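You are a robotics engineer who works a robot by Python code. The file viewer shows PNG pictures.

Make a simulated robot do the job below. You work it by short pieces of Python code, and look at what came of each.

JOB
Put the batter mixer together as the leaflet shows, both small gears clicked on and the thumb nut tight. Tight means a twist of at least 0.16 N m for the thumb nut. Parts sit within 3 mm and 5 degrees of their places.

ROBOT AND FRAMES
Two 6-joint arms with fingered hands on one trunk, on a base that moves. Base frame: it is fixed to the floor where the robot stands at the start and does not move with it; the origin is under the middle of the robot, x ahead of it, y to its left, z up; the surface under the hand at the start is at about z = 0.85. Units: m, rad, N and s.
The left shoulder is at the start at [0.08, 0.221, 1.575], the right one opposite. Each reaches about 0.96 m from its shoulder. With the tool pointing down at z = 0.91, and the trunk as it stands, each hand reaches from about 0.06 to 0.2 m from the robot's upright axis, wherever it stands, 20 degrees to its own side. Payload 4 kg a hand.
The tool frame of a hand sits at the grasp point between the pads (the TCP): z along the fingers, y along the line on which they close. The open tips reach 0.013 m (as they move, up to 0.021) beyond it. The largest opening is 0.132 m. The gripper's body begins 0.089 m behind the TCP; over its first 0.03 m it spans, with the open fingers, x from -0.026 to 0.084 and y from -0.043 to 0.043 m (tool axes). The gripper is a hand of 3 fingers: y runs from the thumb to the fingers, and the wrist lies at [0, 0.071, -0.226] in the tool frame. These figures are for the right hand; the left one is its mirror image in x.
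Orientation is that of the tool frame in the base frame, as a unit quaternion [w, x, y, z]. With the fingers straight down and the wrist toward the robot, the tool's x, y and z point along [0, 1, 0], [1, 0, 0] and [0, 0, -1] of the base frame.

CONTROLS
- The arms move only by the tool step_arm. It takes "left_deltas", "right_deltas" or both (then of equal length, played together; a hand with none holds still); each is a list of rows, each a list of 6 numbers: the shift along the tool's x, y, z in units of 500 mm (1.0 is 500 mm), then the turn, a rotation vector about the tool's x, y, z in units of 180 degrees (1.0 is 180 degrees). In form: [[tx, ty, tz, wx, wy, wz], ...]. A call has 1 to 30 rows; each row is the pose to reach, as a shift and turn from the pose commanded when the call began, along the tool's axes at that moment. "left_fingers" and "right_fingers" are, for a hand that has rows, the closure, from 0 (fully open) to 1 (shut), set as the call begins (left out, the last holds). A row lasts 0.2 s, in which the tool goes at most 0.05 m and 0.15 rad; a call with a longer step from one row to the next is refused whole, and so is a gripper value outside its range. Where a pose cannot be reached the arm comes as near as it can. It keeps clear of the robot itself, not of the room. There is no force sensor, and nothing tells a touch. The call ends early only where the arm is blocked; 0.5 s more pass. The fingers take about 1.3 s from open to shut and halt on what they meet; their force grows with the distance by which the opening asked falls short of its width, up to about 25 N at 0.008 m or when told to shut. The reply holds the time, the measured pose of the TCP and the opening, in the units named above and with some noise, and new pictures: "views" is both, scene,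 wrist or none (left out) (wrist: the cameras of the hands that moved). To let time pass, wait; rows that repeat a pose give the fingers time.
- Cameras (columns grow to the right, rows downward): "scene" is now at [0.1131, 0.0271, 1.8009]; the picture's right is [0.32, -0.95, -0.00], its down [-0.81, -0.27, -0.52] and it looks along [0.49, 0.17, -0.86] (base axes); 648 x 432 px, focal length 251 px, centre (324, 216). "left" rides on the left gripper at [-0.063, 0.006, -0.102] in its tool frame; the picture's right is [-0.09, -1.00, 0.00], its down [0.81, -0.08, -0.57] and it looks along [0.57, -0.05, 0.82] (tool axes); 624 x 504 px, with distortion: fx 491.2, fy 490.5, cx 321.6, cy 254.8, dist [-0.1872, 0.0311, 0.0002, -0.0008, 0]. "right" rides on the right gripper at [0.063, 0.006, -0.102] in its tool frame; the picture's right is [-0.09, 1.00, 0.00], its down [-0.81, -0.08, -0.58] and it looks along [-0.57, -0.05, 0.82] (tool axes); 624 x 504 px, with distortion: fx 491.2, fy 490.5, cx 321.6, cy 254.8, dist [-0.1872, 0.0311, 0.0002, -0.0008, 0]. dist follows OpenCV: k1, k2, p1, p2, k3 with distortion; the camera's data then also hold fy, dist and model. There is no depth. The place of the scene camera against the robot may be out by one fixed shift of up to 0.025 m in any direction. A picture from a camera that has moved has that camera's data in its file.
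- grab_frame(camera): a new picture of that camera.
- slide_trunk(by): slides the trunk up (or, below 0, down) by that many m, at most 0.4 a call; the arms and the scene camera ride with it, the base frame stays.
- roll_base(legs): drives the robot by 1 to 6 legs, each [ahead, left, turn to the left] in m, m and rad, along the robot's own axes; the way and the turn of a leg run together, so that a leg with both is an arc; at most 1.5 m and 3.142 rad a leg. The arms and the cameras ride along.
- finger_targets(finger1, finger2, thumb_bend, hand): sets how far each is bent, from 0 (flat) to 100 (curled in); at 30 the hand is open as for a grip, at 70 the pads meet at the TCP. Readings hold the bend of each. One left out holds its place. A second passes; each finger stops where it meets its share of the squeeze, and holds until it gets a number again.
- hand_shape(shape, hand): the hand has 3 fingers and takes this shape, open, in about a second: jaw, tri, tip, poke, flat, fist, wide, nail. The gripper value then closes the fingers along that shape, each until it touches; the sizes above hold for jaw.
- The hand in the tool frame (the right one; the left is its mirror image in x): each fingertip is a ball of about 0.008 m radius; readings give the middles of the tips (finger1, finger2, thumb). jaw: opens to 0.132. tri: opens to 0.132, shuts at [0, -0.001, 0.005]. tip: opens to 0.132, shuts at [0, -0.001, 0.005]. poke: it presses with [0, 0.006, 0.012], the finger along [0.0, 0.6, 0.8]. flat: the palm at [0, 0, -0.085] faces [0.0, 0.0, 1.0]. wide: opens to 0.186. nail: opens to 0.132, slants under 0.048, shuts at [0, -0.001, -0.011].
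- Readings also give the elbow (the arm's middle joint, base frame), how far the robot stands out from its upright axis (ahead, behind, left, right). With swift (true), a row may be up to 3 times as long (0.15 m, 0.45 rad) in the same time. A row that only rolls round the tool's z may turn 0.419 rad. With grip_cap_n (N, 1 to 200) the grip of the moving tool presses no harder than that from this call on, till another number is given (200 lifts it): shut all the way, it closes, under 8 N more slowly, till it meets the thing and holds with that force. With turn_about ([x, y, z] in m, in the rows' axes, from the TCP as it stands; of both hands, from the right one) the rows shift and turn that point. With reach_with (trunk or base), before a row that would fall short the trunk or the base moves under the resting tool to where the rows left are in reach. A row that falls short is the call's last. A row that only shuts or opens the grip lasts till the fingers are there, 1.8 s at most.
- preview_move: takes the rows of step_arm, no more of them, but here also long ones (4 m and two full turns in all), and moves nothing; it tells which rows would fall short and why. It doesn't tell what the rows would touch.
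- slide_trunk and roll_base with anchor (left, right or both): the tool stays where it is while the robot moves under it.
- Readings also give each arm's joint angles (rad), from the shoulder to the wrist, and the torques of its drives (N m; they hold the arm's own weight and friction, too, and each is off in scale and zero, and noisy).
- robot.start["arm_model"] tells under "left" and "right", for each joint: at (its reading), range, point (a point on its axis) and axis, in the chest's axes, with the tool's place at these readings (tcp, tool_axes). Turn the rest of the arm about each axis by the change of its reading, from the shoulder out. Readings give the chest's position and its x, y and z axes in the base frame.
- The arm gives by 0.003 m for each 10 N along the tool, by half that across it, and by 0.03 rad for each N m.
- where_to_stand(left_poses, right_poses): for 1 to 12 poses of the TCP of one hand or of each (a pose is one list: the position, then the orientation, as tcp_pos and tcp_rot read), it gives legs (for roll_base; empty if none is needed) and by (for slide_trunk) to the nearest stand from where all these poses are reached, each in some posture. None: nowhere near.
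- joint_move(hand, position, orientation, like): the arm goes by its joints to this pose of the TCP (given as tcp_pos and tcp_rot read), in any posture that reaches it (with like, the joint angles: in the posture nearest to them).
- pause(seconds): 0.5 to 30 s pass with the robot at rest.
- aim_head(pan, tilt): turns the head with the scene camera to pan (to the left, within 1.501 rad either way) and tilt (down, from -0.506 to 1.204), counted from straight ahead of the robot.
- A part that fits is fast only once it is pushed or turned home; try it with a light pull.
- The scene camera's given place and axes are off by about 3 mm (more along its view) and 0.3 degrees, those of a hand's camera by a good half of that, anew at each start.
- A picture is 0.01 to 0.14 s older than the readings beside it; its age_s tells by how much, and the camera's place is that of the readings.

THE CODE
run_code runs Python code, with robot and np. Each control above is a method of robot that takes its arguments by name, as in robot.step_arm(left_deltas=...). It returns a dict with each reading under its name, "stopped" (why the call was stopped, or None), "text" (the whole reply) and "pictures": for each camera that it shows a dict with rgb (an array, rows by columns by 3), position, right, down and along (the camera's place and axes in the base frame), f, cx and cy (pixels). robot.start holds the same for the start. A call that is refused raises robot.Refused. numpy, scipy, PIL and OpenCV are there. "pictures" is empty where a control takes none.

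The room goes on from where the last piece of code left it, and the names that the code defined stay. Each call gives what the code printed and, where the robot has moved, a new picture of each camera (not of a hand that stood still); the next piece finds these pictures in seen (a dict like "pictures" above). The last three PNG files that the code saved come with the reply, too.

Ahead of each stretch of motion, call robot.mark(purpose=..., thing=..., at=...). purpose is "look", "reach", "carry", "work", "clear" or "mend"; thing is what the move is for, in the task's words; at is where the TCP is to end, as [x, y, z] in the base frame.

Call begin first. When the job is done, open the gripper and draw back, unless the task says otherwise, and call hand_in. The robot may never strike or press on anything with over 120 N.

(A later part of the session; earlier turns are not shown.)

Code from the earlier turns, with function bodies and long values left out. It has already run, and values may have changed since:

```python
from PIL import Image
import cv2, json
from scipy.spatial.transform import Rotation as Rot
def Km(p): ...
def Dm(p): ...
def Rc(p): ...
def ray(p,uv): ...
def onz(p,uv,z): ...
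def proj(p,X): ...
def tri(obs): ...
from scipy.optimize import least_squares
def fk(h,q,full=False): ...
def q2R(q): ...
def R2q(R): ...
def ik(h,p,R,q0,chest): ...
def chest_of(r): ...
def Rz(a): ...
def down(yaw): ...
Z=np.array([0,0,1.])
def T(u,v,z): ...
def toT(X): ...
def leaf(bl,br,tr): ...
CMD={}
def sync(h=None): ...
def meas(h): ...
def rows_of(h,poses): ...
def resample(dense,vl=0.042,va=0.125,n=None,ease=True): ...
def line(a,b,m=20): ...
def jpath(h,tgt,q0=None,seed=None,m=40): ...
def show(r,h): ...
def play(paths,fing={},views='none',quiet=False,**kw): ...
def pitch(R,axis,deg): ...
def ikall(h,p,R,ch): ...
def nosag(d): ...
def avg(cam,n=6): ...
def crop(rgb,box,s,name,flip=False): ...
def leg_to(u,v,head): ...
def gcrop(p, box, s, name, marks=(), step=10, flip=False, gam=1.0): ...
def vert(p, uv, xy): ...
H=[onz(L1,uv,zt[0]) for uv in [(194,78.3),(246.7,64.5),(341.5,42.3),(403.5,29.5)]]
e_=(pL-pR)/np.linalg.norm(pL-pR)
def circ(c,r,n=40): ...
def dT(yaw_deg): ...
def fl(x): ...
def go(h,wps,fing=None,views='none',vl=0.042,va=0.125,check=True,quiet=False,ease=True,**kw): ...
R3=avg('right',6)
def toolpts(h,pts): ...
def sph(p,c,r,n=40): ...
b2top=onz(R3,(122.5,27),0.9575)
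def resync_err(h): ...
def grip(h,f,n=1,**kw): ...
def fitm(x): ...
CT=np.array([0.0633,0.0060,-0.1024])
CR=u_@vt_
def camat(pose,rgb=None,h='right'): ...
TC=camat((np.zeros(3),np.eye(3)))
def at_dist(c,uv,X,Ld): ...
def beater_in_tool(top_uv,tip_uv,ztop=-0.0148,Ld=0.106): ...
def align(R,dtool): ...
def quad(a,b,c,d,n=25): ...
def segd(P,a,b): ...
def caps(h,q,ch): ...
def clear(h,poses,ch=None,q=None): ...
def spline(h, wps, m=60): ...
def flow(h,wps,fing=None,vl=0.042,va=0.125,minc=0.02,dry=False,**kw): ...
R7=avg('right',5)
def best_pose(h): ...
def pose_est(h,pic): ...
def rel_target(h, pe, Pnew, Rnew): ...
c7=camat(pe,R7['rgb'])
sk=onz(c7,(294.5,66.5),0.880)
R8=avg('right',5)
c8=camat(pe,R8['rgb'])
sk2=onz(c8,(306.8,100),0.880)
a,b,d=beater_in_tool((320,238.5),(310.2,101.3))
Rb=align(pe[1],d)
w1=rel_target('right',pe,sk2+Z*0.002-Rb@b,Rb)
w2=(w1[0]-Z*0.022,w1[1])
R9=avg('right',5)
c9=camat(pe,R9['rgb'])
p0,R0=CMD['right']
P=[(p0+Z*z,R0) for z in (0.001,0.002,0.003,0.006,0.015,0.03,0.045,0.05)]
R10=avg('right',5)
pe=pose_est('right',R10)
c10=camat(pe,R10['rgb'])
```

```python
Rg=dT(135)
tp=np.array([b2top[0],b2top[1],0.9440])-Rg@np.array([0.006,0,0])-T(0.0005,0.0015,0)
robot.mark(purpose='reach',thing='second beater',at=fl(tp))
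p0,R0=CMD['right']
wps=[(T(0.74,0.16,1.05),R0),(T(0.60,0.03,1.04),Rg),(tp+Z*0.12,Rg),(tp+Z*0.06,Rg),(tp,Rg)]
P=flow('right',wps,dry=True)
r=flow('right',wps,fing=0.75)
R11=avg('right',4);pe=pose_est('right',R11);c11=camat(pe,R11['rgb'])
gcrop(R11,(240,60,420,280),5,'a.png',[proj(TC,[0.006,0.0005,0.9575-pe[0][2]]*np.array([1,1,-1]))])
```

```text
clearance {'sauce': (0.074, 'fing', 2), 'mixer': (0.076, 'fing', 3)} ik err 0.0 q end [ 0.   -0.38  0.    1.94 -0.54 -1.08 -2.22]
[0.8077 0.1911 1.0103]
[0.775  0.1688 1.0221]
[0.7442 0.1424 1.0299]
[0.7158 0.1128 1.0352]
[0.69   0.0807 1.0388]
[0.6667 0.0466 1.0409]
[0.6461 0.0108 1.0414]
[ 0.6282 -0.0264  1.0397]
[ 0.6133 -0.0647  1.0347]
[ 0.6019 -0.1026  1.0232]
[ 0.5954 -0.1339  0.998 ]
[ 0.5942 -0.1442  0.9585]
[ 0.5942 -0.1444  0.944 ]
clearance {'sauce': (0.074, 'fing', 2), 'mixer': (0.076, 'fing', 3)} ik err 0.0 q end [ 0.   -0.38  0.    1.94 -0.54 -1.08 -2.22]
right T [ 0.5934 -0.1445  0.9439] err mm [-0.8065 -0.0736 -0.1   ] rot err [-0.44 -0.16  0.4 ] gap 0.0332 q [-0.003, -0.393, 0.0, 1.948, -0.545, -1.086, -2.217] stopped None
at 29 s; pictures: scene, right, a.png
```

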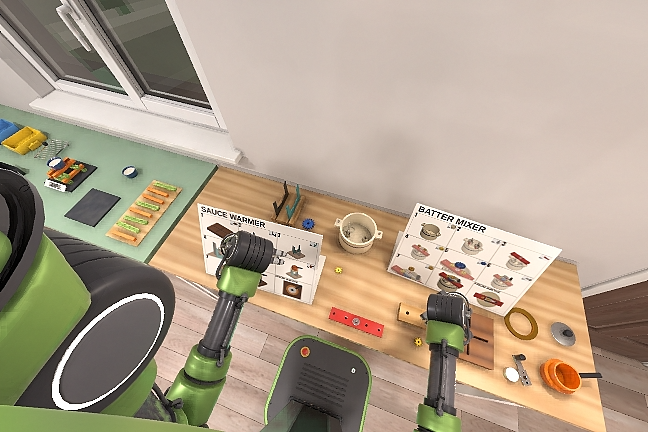

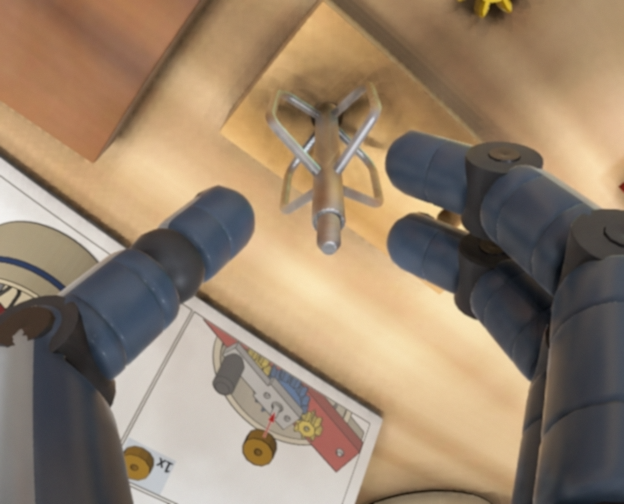

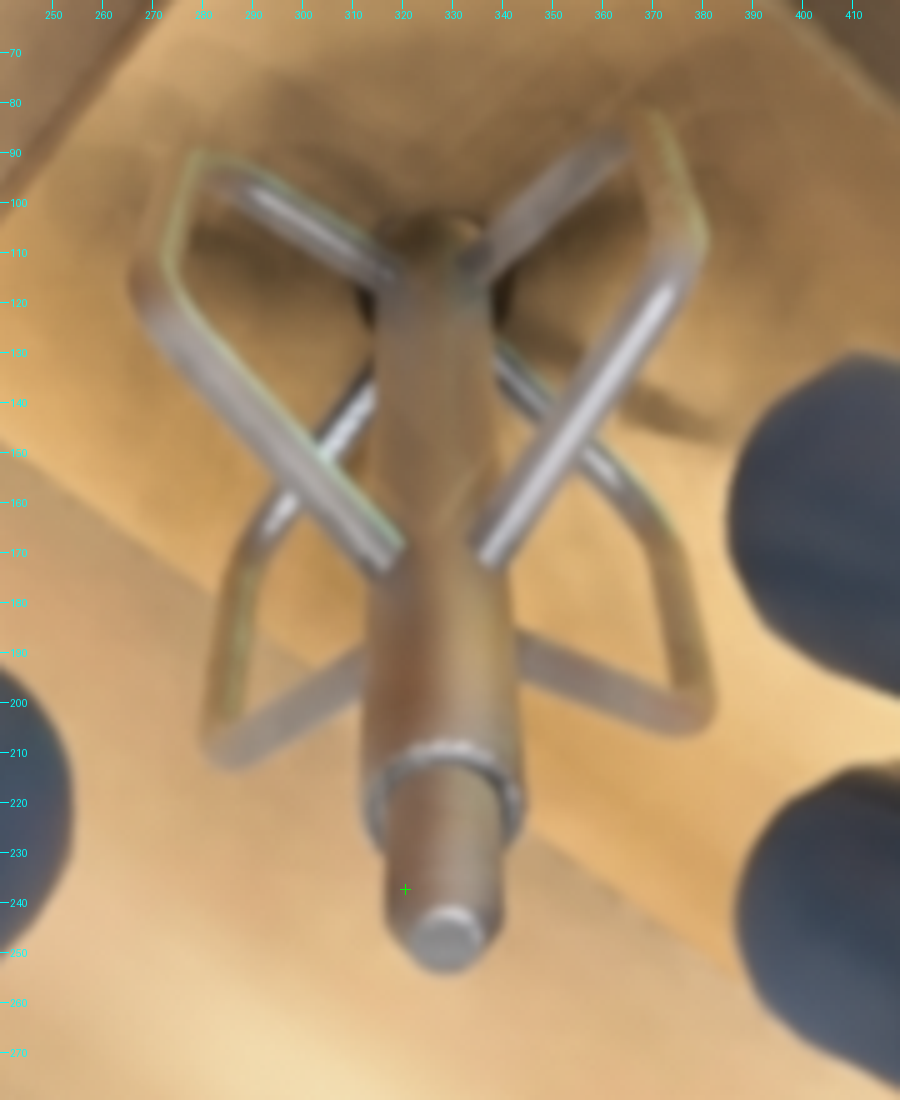

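```python
a=onz(TC,(329,248),pe[0][2]-0.9575);print(a)
p0,R0=CMD['right']
r=play({'right':[(p0+R0@np.array([a[0]-0.006,a[1]-0.0007,0]),R0)]})
Rt=avg('right',2)
r=grip('right',1.0,grip_cap_n=10);print(r['right_fingertips'],r['right_bend'])
robot.mark(purpose='carry',thing='second beater',at=fl(T(0.822,0.13,0.95)))
p0,R0=CMD['right']
r=go('right',[(p0+Z*0.05,R0)],vl=0.014)
R12=avg('right',4)
gcrop(Rt,(240,60,420,280),3,'b.png')
gcrop(R12,(230,40,410,270),5,'a.png')
```

```text
[ 0.0031  0.0021 -0.0141]
right T [ 0.5957 -0.1418  0.9434] err mm [ 0.4481 -0.4015 -0.6   ] rot err [-0.35 -0.1   0.31] gap 0.0332 q [-0.016, -0.391, 0.0, 1.943, -0.55, -1.091, -2.204] stopped None
right T [ 0.5955 -0.1417  0.943 ] err mm [ 0.2641 -0.323  -1.    ] rot err [-0.35 -0.1   0.31] gap 0.001 q [-0.016, -0.391, 0.0, 1.943, -0.55, -1.091, -2.204] stopped None
[[0.012, 0.0098, 0.0055], [-0.0118, 0.0028, 0.0031], [0.0001, -0.0061, 0.0031]] [69.0, 72.0, 72.0]
right T [ 0.5959 -0.1409  0.9934] err mm [ 0.617   0.5049 -0.6   ] rot err [-0.35 -0.1   0.31] gap 0.0009 q [-0.019, -0.398, 0.0, 2.093, -0.518, -1.215, -2.281] stopped None
at 34 s; pictures: scene, right, b.png, a.png
```

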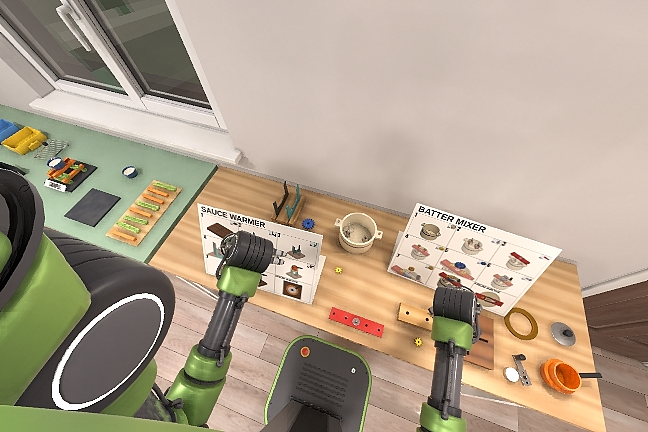

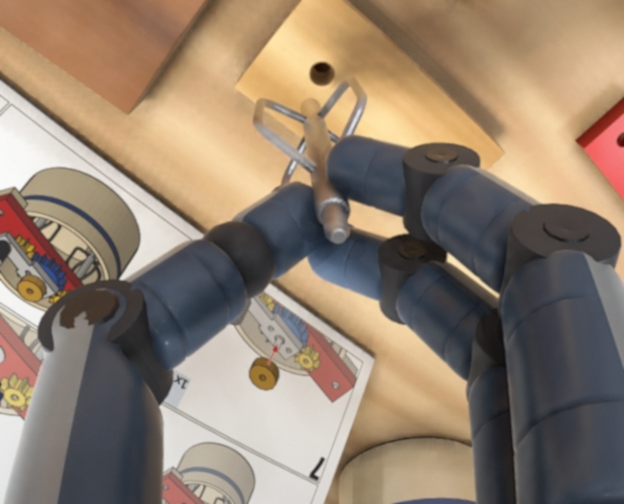

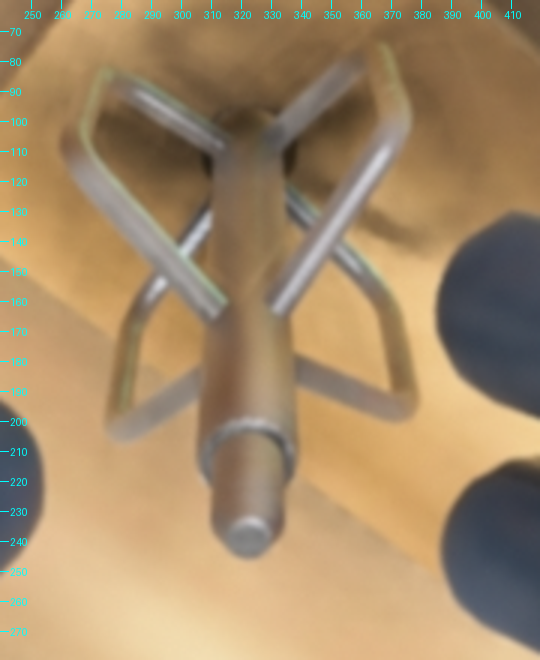

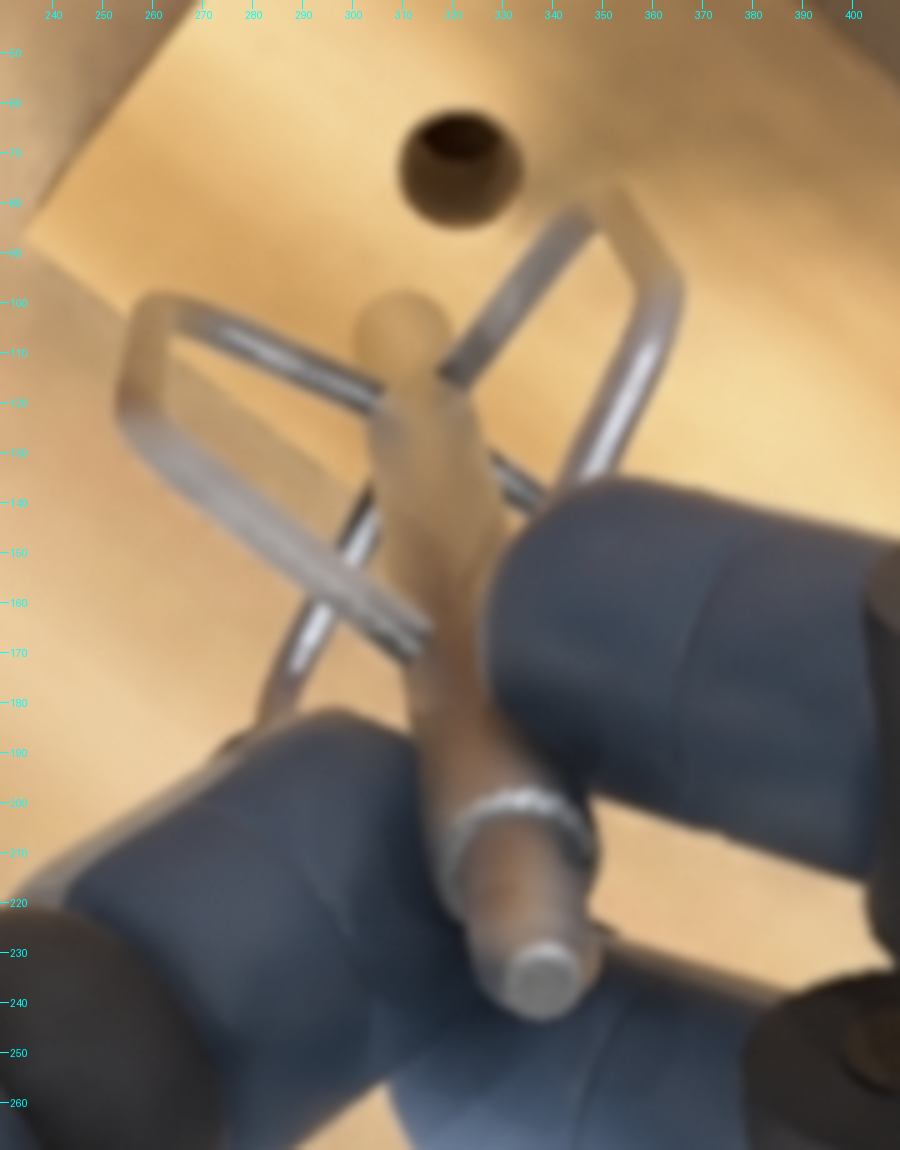

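```python
a,b,d=beater_in_tool((338.3,236),(310.3,107.3),ztop=-0.0143)
d2=d*np.array([0.65,0.75,1]);d2/=np.linalg.norm(d2); b2=a+d*0.0185+d2*0.0875
Rb=align(dT(145),d2)
skR=sk2-0.072*e_
tp=np.r_[skR[:2],0.945]-Rb@b2-T(-0.001,0.0018,-0.001)
p0,R0=CMD['right']
wps=[(p0+Z*0.07,R0),(T(0.66,0.04,1.09),Rb),(tp+Z*0.07,Rb),(tp+Z*0.05,Rb),(tp,Rb)]
P=flow('right',wps,vl=0.032,dry=True)
r=flow('right',wps,vl=0.032)
R13=avg('right',5);pe=pose_est('right',R13);c13=camat(pe,R13['rgb'])
gcrop(R13,(240,30,400,260),5,'a.png',[proj(c13,skR)])
```

```text
top [ 0.0062  0.0043 -0.0143] tip [ 0.0007 -0.0044  0.0912] tilt deg [-2.9632 -4.692 ] at pinch [0.0052 0.0028 0.004 ]
clearance {'sauce': (0.126, 'fing', 11), 'mixer': (0.04, 'fing', 10)} ik err 0.0 q end [-0.5   0.45  0.    1.26 -0.58 -1.45 -2.05]
[ 0.5966 -0.138   1.0086]
[ 0.6051 -0.1194  1.0304]
[ 0.6176 -0.0961  1.0451]
[ 0.6322 -0.072   1.056 ]
[ 0.6484 -0.0479  1.0646]
[ 0.6659 -0.0243  1.0717]
[ 0.6846 -0.0011  1.0774]
[0.7043 0.0214 1.082 ]
[0.725  0.0432 1.0855]
[0.7466 0.0643 1.0877]
[0.7692 0.0844 1.0881]
[0.7927 0.1033 1.0854]
[0.8155 0.1196 1.0747]
[0.8252 0.1256 1.0478]
[0.8253 0.1256 1.0373]
clearance {'sauce': (0.126, 'fing', 11), 'mixer': (0.04, 'fing', 10)} ik err 0.0 q end [-0.5   0.45  0.    1.26 -0.58 -1.45 -2.05]
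right T [0.8249 0.1274 1.0356] err mm [-0.4936  1.7686 -1.6555] rot err [ 0.02  0.09 -0.2 ] gap 0.0 q [-0.504, 0.438, 0.0, 1.288, -0.581, -1.461, -2.049] stopped None
at 38 s; pictures: scene, right, a.png
```

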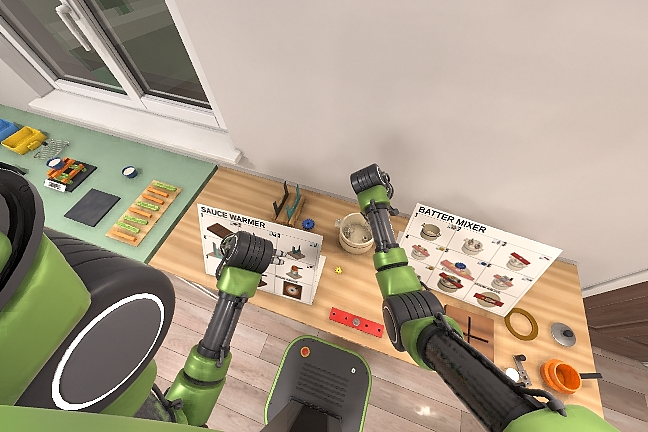

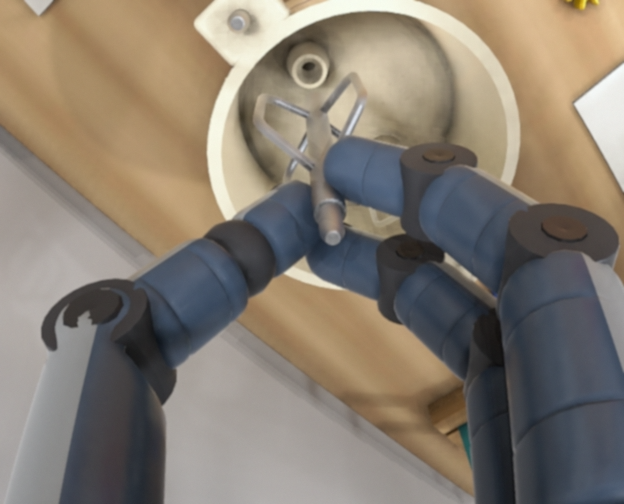

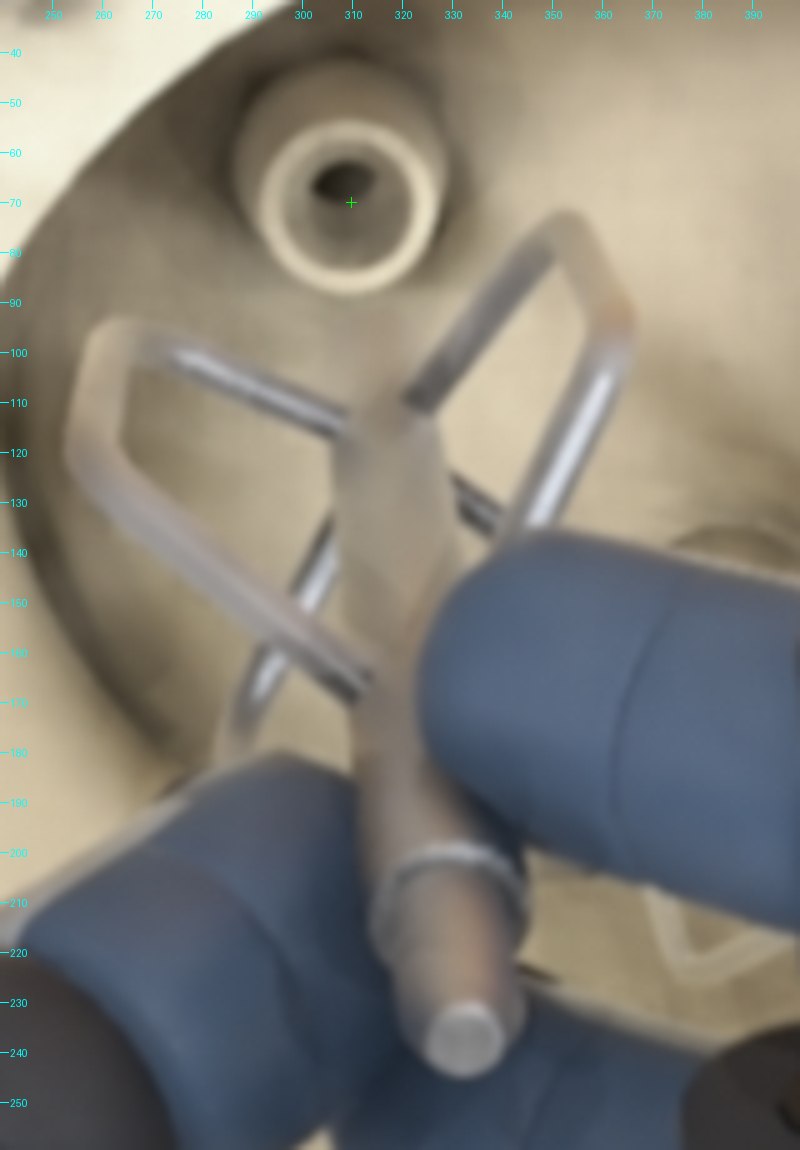

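```python
skR=onz(c13,(309,71),0.880);print('socket',toT(skR))
a,b,d=beater_in_tool((332.3,237.5),(314.3,101),ztop=-0.0143)
print('tip world',toT(pe[0]+pe[1]@b),'axis',toT(pe[1]@d))
Rb=align(pe[1],d)
r=go('right',[rel_target('right',pe,skR+Z*0.006-Rb@b,Rb)],vl=0.022)
R14=avg('right',5);pe=pose_est('right',R14);c14=camat(pe,R14['rgb'])
gcrop(R14,(240,50,390,260),5.5,'a.png',[proj(c14,skR)])
```

```text
socket [0.8195 0.1249 0.88  ]
top [ 0.0059  0.003  -0.0143] tip [ 0.003  -0.0025  0.0915] tilt deg [-1.5343 -2.9831] at pinch [0.0054 0.0021 0.004 ]
tip world [0.8187 0.1238 0.9447] axis [-0.0127 -0.     -0.9999]
right T [0.8242 0.1271 0.9773] err mm [-0.7666  0.2652 -1.3527] rot err [-0.27 -0.13  0.15] gap 0.0 q [-0.51, 0.436, 0.0, 1.117, -0.611, -1.311, -1.946] stopped None
at 39 s; pictures: scene, right, a.png
```

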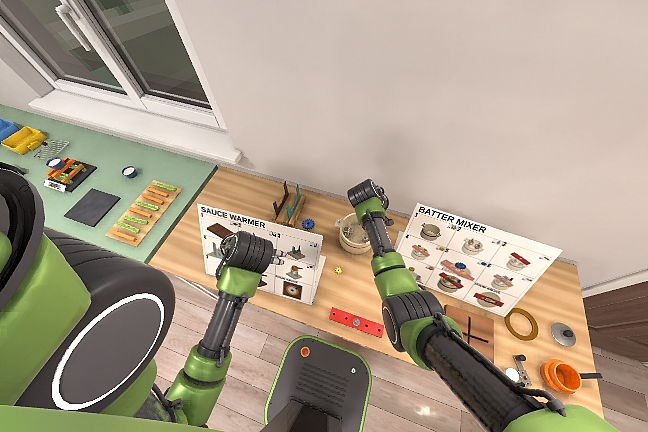

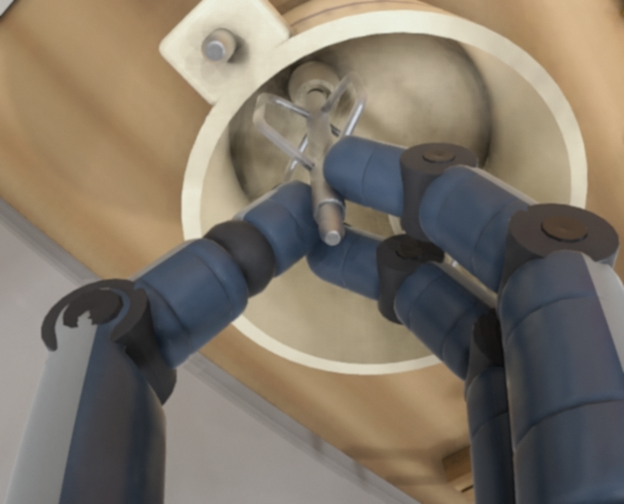

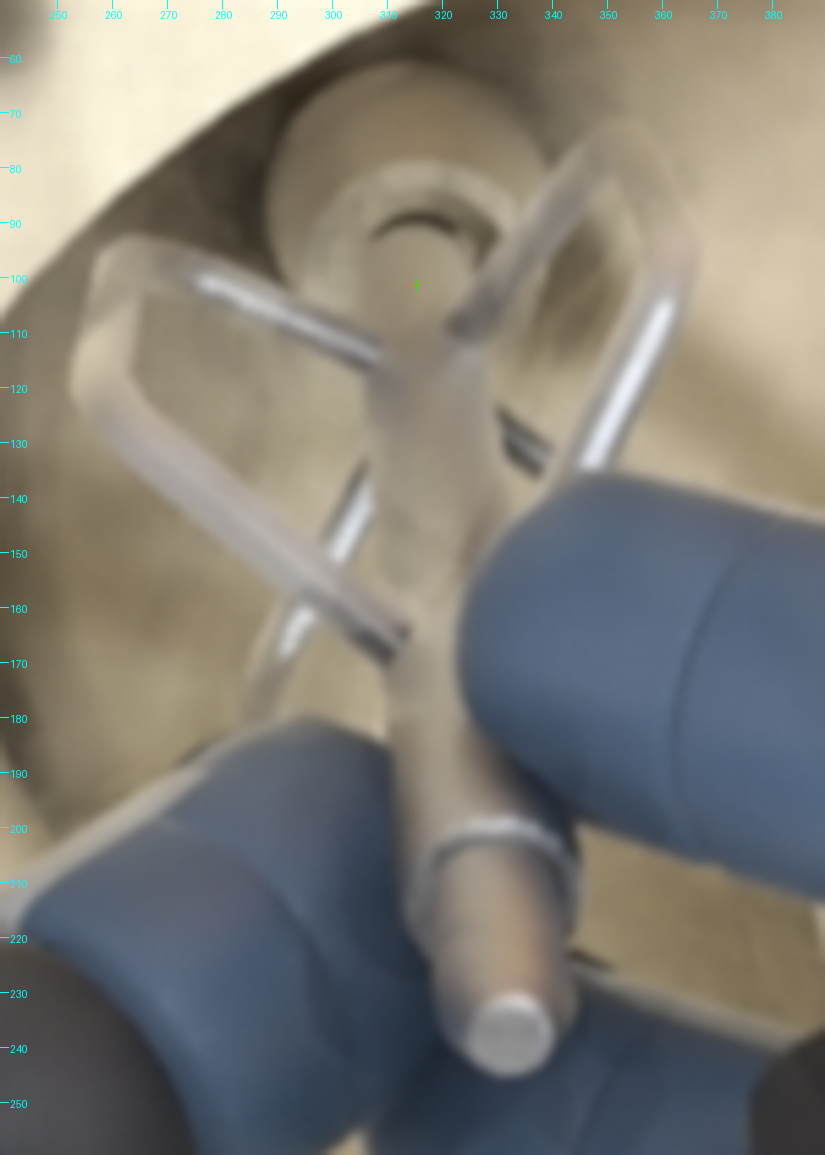

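```python
p0,R0=CMD['right']
r=go('right',[(p0-Z*0.028,R0)],vl=0.008)
Rt=avg('right',2);gcrop(Rt,(240,50,390,260),3,'b.png')
p0,R0=CMD['right']
robot.mark(purpose='clear',thing='second beater',at=fl(p0+Z*0.05))
P=[(p0+Z*z,R0) for z in (0.0,0.0005,0.002,0.006,0.015,0.03,0.05,0.06)]
r=play({'right':P},{'right':0.82})
R15=avg('right',5);pe=pose_est('right',R15);c15=camat(pe,R15['rgb'])
gcrop(R15,(180,0,480,300),4,'a.png',[proj(c15,skR),proj(c15,skR+Z*0.084),proj(c15,sk2+Z*0.084)])
```

```text
right T [0.8237 0.1265 0.9512] err mm [-1.2251 -0.3003  0.5473] rot err [-0.43 -0.12  0.15] gap 0.0 q [-0.508, 0.456, 0.0, 1.007, -0.628, -1.237, -1.892] stopped None
right T [0.824  0.1273 1.0099] err mm [-0.8721  0.5276 -0.7527] rot err [-0.27 -0.13  0.15] gap 0.0239 q [-0.51, 0.431, 0.0, 1.222, -0.6, -1.391, -2.002] stopped None
at 43 s; pictures: scene, right, b.png, a.png
```

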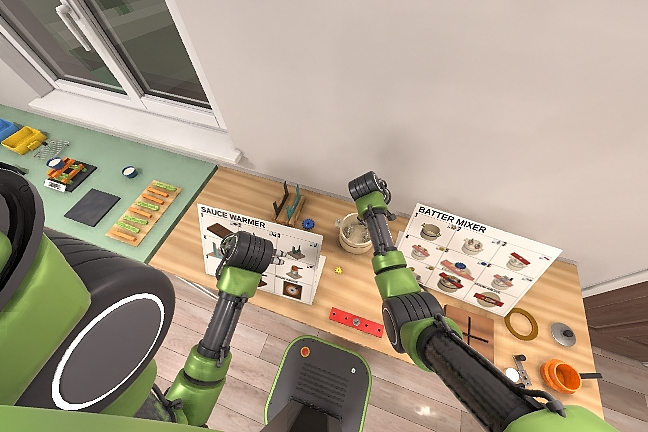

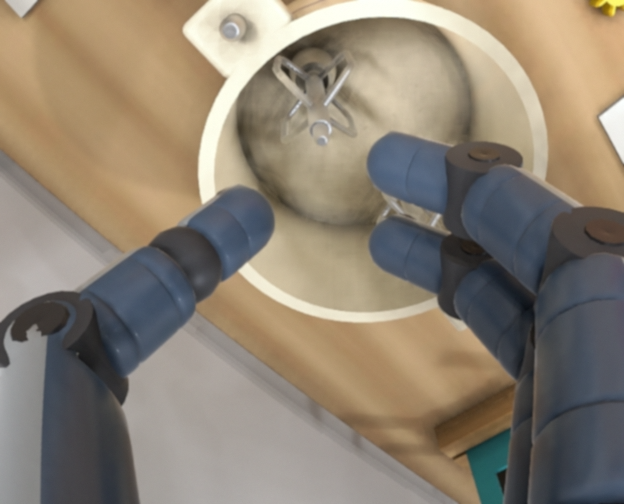

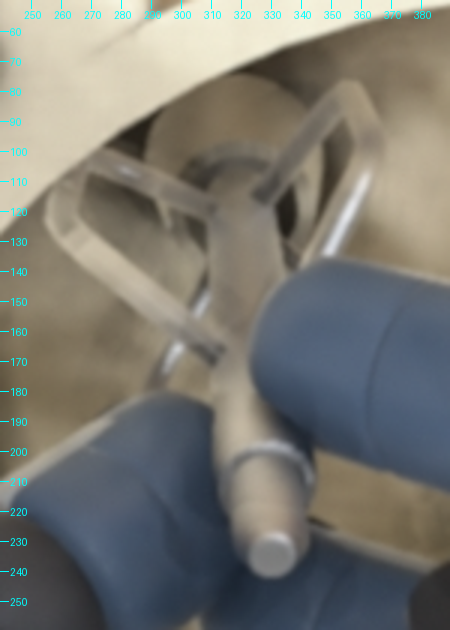

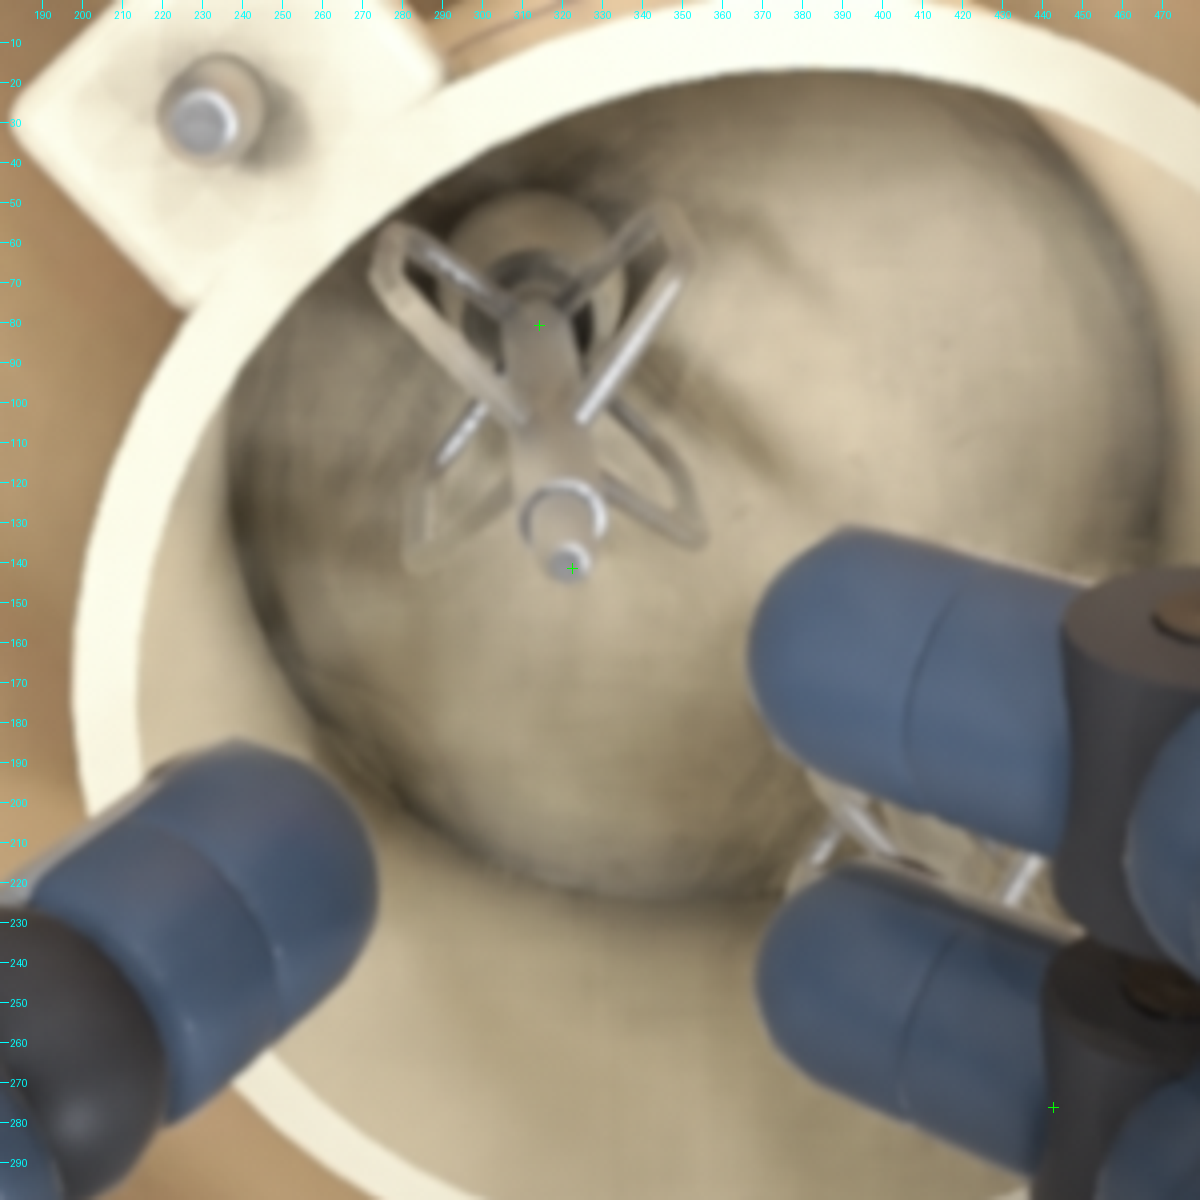

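```python
print('pinR',toT(onz(c15,(230,30),0.953)),toT(onz(c15,(232.7,26.7),0.9405)),'beater near',toT(onz(c15,(321.7,140),0.964)),'far',toT(onz(c10,(321,150),0.964)))
print(toT(onz(R3,(555.7,64.8),0.862)),toT(onz(R3,(603.5,124),0.862)))
Rg=dT(180)
tp=T(0.508,0.0795,0.915)
robot.mark(purpose='reach',thing='red bridge',at=fl(T(0.508,0.0795,0.856)))
p0,R0=CMD['right']
wps=[(T(0.72,0.12,1.02),R0),(T(0.53,0.085,1.0),Rg),(tp,Rg)]
r=flow('right',wps,fing=0.53);print(r['right_fingertips'],r['right_bend'])
R16=avg('right',5);pe=pose_est('right',R16);c16=camat(pe,R16['rgb'])
ft=toolpts('right',r['right_fingertips'])
gcrop(R16,(150,0,520,400),3,'a.png',[sph(c16,c,0.008) for c in ft]+[proj(c16,h) for h in H],step=20)
```

```text
pinR [0.8192 0.0807 0.953 ] [0.8201 0.0807 0.9405] beater near [0.8194 0.1243 0.964 ] far [0.8196 0.1972 0.964 ]
[ 0.5087 -0.0013  0.862 ] [0.5089 0.0427 0.862 ]
clearance {'sauce': (0.092, 'wrist', 2), 'mixer': (0.059, 'cam', 0)} ik err 0.0 q end [-0.93 -0.42  0.    1.88 -0.62 -1.08 -2.02]
right T [0.5067 0.0794 0.9148] err mm [-1.254  -0.0725 -0.2   ] rot err [ 0.03  0.25 -0.09] gap 0.0616 q [-0.944, -0.428, 0.0, 1.883, -0.627, -1.091, -2.002] stopped None
[[0.0124, 0.0379, 0.0048], [-0.0123, 0.0384, 0.0048], [0.0002, -0.0402, 0.0034]] [52.0, 51.0, 51.0]
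at 46 s; pictures: scene, right, a.png
```

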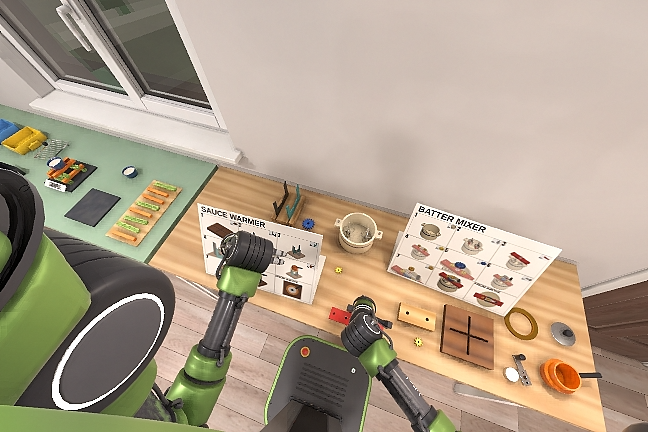

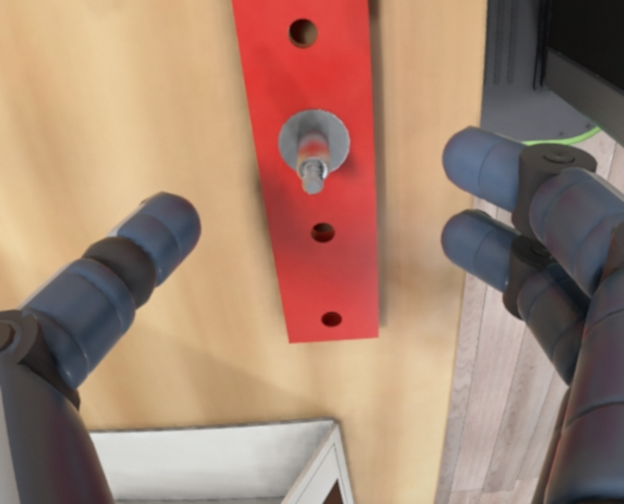

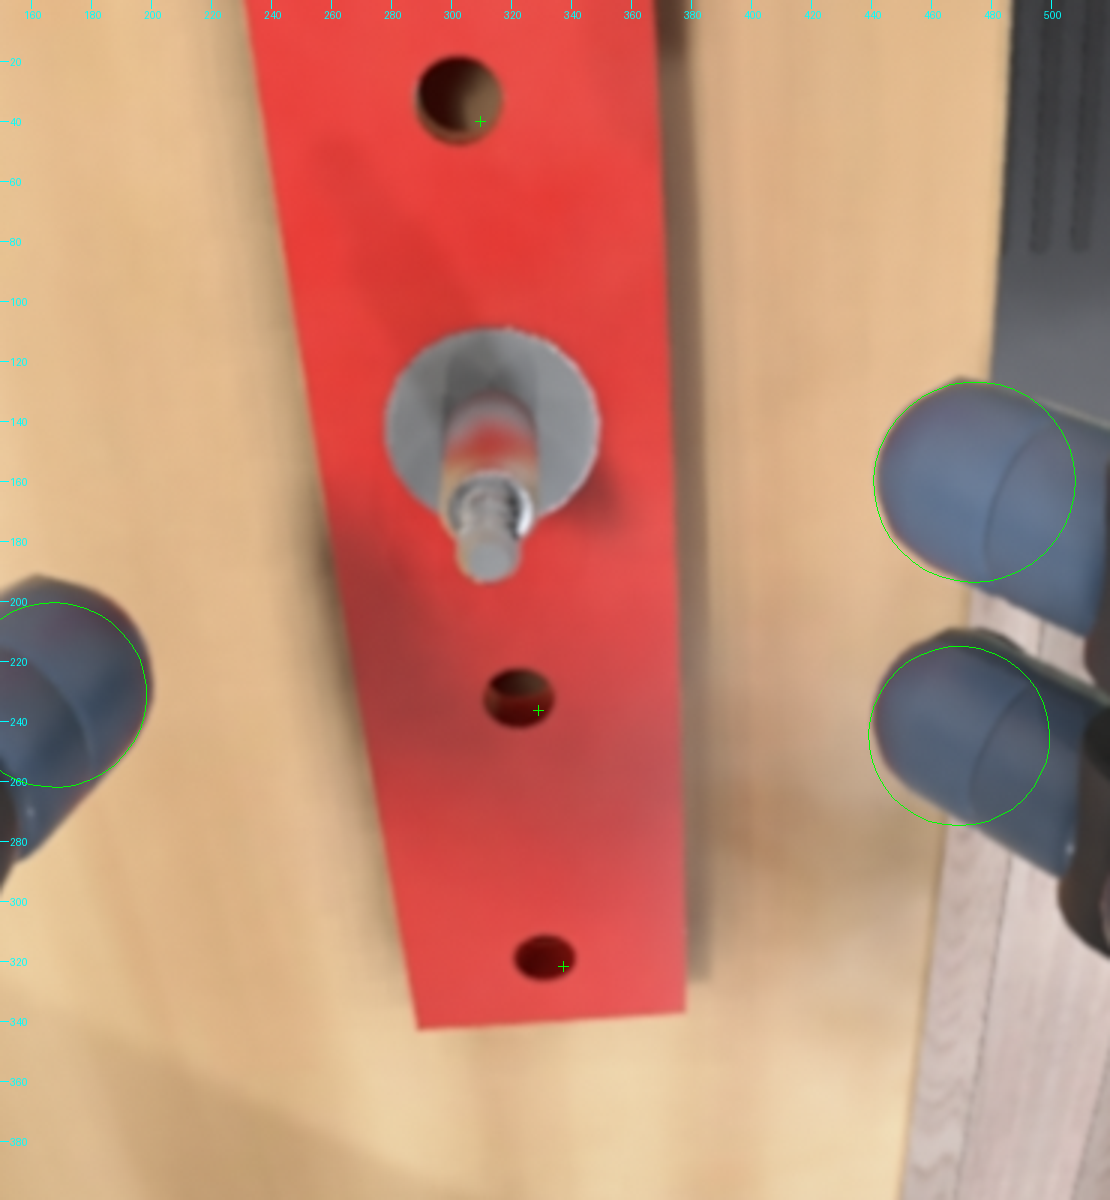

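```python
for uv in [(302.3,33),(313.5,141.7),(322.3,232.3),(331,318.8),(288.3,342.7),(378,337.3)]: print(toT(onz(c16,uv,0.862)))
def fit_pose(cam,model,uvs,p0,R0,free=(1,1,1,1,1,1)):
    free=np.array(free,bool); model=np.array(model,float);uvs=np.array(uvs,float)
    def un(x):
        v=np.zeros(6);v[free]=x;return p0+v[:3],Rot.from_rotvec(v[3:]).as_matrix()@R0
    def f(x):
        p,R=un(x);return (proj(cam,p+model@R.T)-uvs).ravel()
    s=least_squares(f,np.zeros(free.sum()),x_scale=1e-3);return un(s.x)+(np.round(s.fun,1),)
# bridge frame: origin at centre of top face, x along -v (toward the camera), y toward -u, z down (as the tool)
BM=[(0.036,0,0),(0,0,-0.0005),(-0.036,0,0),(-0.080,0,0),(-0.0925,-0.020,0),(-0.0925,0.020,0)]
pb,Rb_,e=fit_pose(c16,BM,[(302.3,33),(313.5,141.7),(322.3,232.3),(331,318.8),(288.3,342.7),(378,337.3)],T(0.508,0.079,0.862),dT(180),(1,1,1,0,0,1))
print(toT(pb),np.degrees(Rot.from_matrix(Rb_@dT(180).T).as_rotvec()),e)
print('post top',vert(c16,(312,185),pb),'shoulder',vert(c16,(312.5,169.5),pb))
print('hole d',np.linalg.norm(onz(c16,(287.7,33),pb[2])-onz(c16,(317,33),pb[2])),'washer',np.linalg.norm(onz(c16,(277.7,142),pb[2])-onz(c16,(349.5,141),pb[2])),'post',np.linalg.norm(onz(c16,(296,168),0.883)-onz(c16,(329,168),0.883)),'thr',np.linalg.norm(onz(c16,(301.3,183),0.893)-onz(c16,(323,183),0.893)))
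```

```text
[0.509  0.0428 0.862 ]
[0.5093 0.0786 0.862 ]
[0.5098 0.1149 0.862 ]
[0.5102 0.1589 0.862 ]
[0.5303 0.1715 0.862 ]
[0.4904 0.1721 0.862 ]
[0.5093 0.0785 0.8625] [ 0.      0.     -0.5807] [ 0.1 -0.5 -0.1  1.   0.1 -0.  -0.   0.2 -0.3 -0.2  0.2 -0.5]
post top (np.float64(0.894), 0.0) shoulder (np.float64(0.8839), 0.0)
hole d 0.00882615142640599 washer 0.024008261624186074 post 0.009853371248346635 thr 0.006102840724450237
at 46 s; pictures: none, as the robot has not moved
```

```python
tg=rel_target('right',pe,np.r_[pb[:2],0.8636]+Rb_@np.array([0,0.0003,0]),Rb_)
r=go('right',[tg],vl=0.02)
Rt=avg('right',2)
r=grip('right',1.0,grip_cap_n=18);print(r['right_fingertips'],r['right_bend'])
R17=avg('right',3)
robot.mark(purpose='carry',thing='red bridge',at=fl(T(0.8195,0.161,0.954)))
p0,R0=CMD['right']
r=go('right',[(p0+Z*0.035,R0)],vl=0.012);print(r['right_fingertips'],r['right_bend'])
R18=avg('right',4)
Image.fromarray(np.hstack([Rt['rgb'],R17['rgb']])).save('b.png')
gcrop(R18,(180,0,480,460),2.7,'a.png',step=20)
```

```text
right T [0.5098 0.0785 0.8654] err mm [-0.1982  0.1035  1.5493] rot err [-0.31 -0.13 -0.08] gap 0.0622 q [-0.937, -0.382, 0.0, 1.698, -0.682, -0.986, -1.906] stopped None
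right T [0.5095 0.0798 0.864 ] err mm [-0.5419  1.3371  0.1493] rot err [-0.16 -0.1  -0.08] gap 0.0398 q [-0.941, -0.382, 0.0, 1.698, -0.684, -0.986, -1.901] stopped None
[[0.0118, 0.0297, 0.0049], [-0.0117, 0.0279, 0.0052], [0.0001, -0.0279, 0.0038]] [57.0, 58.0, 59.0]
right T [0.5106 0.0793 0.8974] err mm [ 0.5619  0.8665 -1.4507] rot err [ 0.04 -0.23  0.02] gap 0.0098 q [-0.944, -0.41, 0.0, 1.819, -0.654, -1.059, -1.962] stopped None
[[0.0117, 0.0077, 0.0012], [-0.0121, 0.0071, 0.0021], [-0.0004, -0.003, -0.0011]] [71.0, 72.0, 82.0]
at 51 s; pictures: scene, right, b.png, a.png
```

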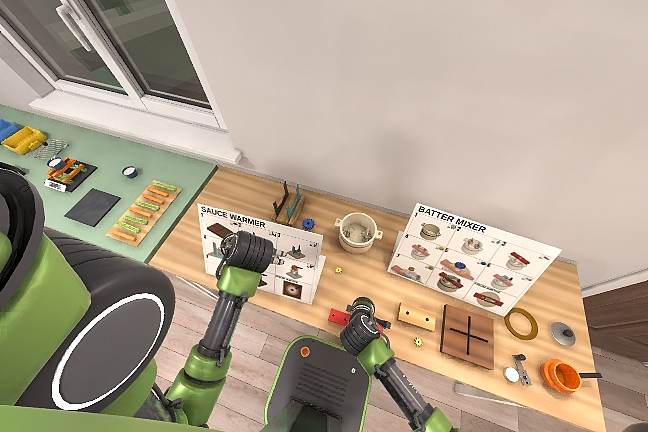

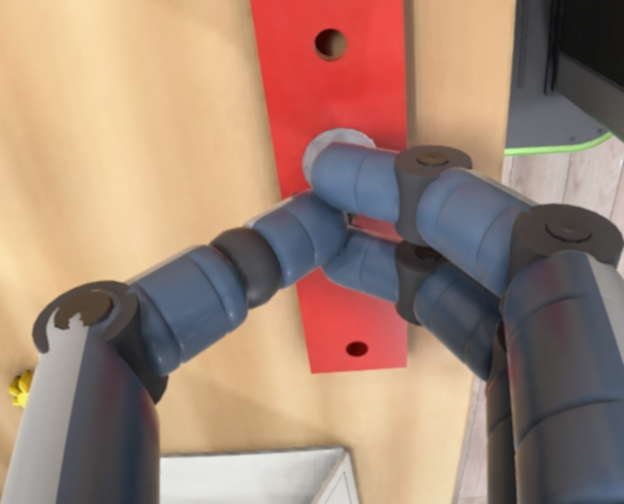

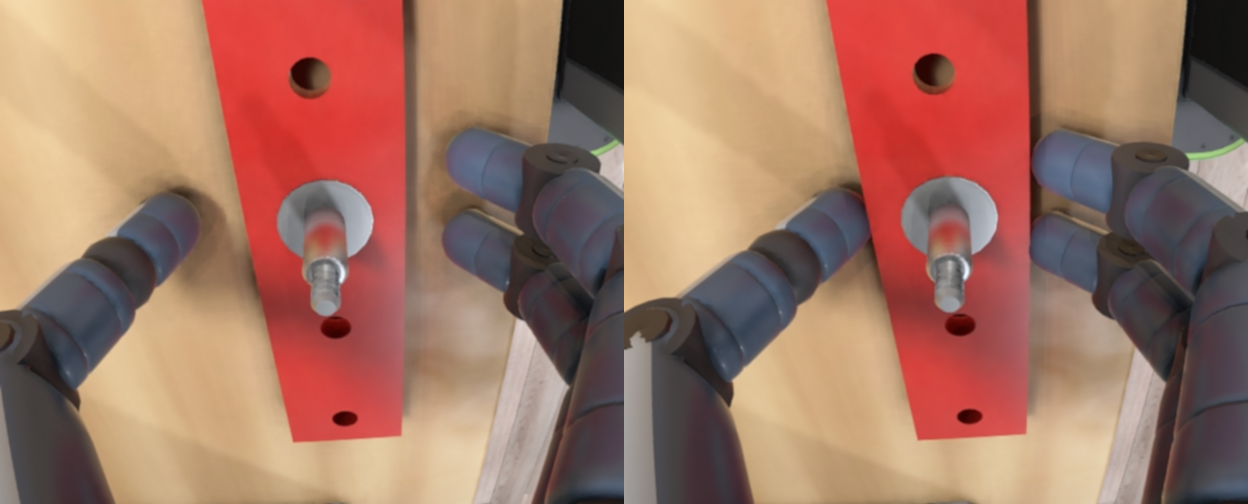

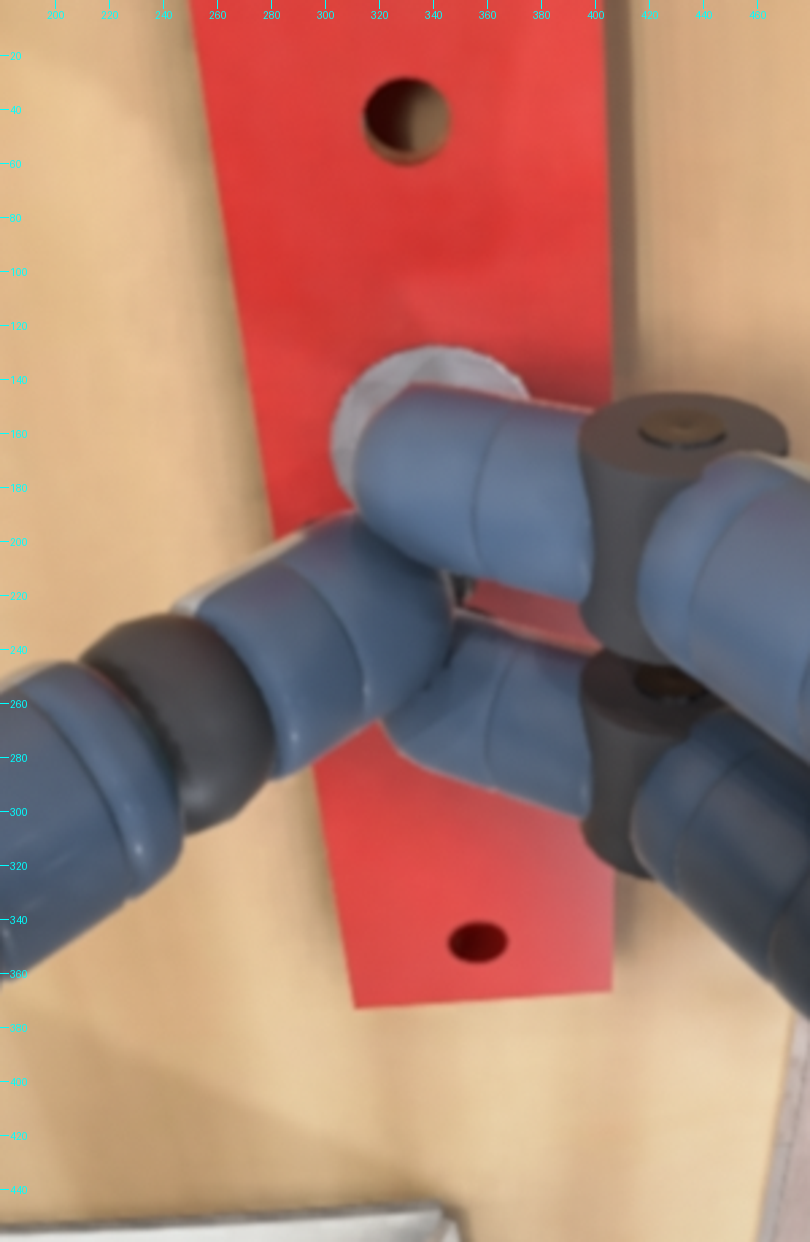

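```python
def blob(rgb,uv,rad=25,thr=None):
    # centre of a hole in the red plate: pixels that are not bright red
    x0,y0=int(uv[0])-rad,int(uv[1])-rad; w=rgb[max(y0,0):y0+2*rad,x0:x0+2*rad].astype(float); y0=max(y0,0)
    g=w[...,0]-0.6*w[...,1]; ring=np.median(np.r_[g[0],g[-1],g[:,0],g[:,-1]]); 
    m=(g<(thr or 0.72)*ring).astype(np.uint8); cs,_=cv2.findContours(m,cv2.RETR_EXTERNAL,cv2.CHAIN_APPROX_NONE)
    c=cv2.convexHull(max(cs,key=cv2.contourArea)); M=cv2.moments(c); return (x0+M['m10']/M['m00'],y0+M['m01']/M['m00'])
I=np.eye(3)
for name,pic,uvs in [('open',Rt,[(310,77),(344.5,418),(293,442),(401,435)]),('closed',R17,[(310,73),(345.5,416),(294,440),(402,433)]),('after',R18,[(330.5,44.5),(356.5,348.5),(311,373),(406,367)])]:
    uvs=[blob(pic['rgb'],uvs[0],30),blob(pic['rgb'],uvs[1],20)]+uvs[2:]
    p_,R_,e=fit_pose(TC,[BM[0],BM[3],BM[4],BM[5]],uvs,np.zeros(3),I,(1,1,1,0,0,1))
    print(name,np.round(uvs[:2],1).tolist(),p_,np.degrees(Rot.from_matrix(R_).as_rotvec()),e)
gcrop(R17,(130,100,500,320),3.4,'a.png',[sph(TC,c,0.008) for c in [[0.0118, 0.0297, 0.0049], [-0.0117, 0.0279, 0.0052], [0.0001, -0.0279, 0.0038]]],step=20,gam=0.7)
```

```text
open [[309.4, 77.4], [344.4, 418.1]] [0.0002 0.0009 0.0016] [ 0.      0.     -0.0047] [-0.   0.1  0.3  0.4 -0.6 -0.5  0.4 -0. ]
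closed [[309.2, 73.4], [344.9, 416.0]] [0.001  0.001  0.0019] [ 0.      0.     -0.1574] [-0.   0.1  0.5  0.4 -0.8 -0.4  0.3 -0.1]
after [[330.0, 44.3], [356.4, 348.7]] [0.0002 0.0061 0.0346] [ 0.      0.     -0.5129] [ 0.1  0.1  0.2  0.4 -0.7  0.3  0.4 -0.8]
at 51 s; pictures: a.png
```

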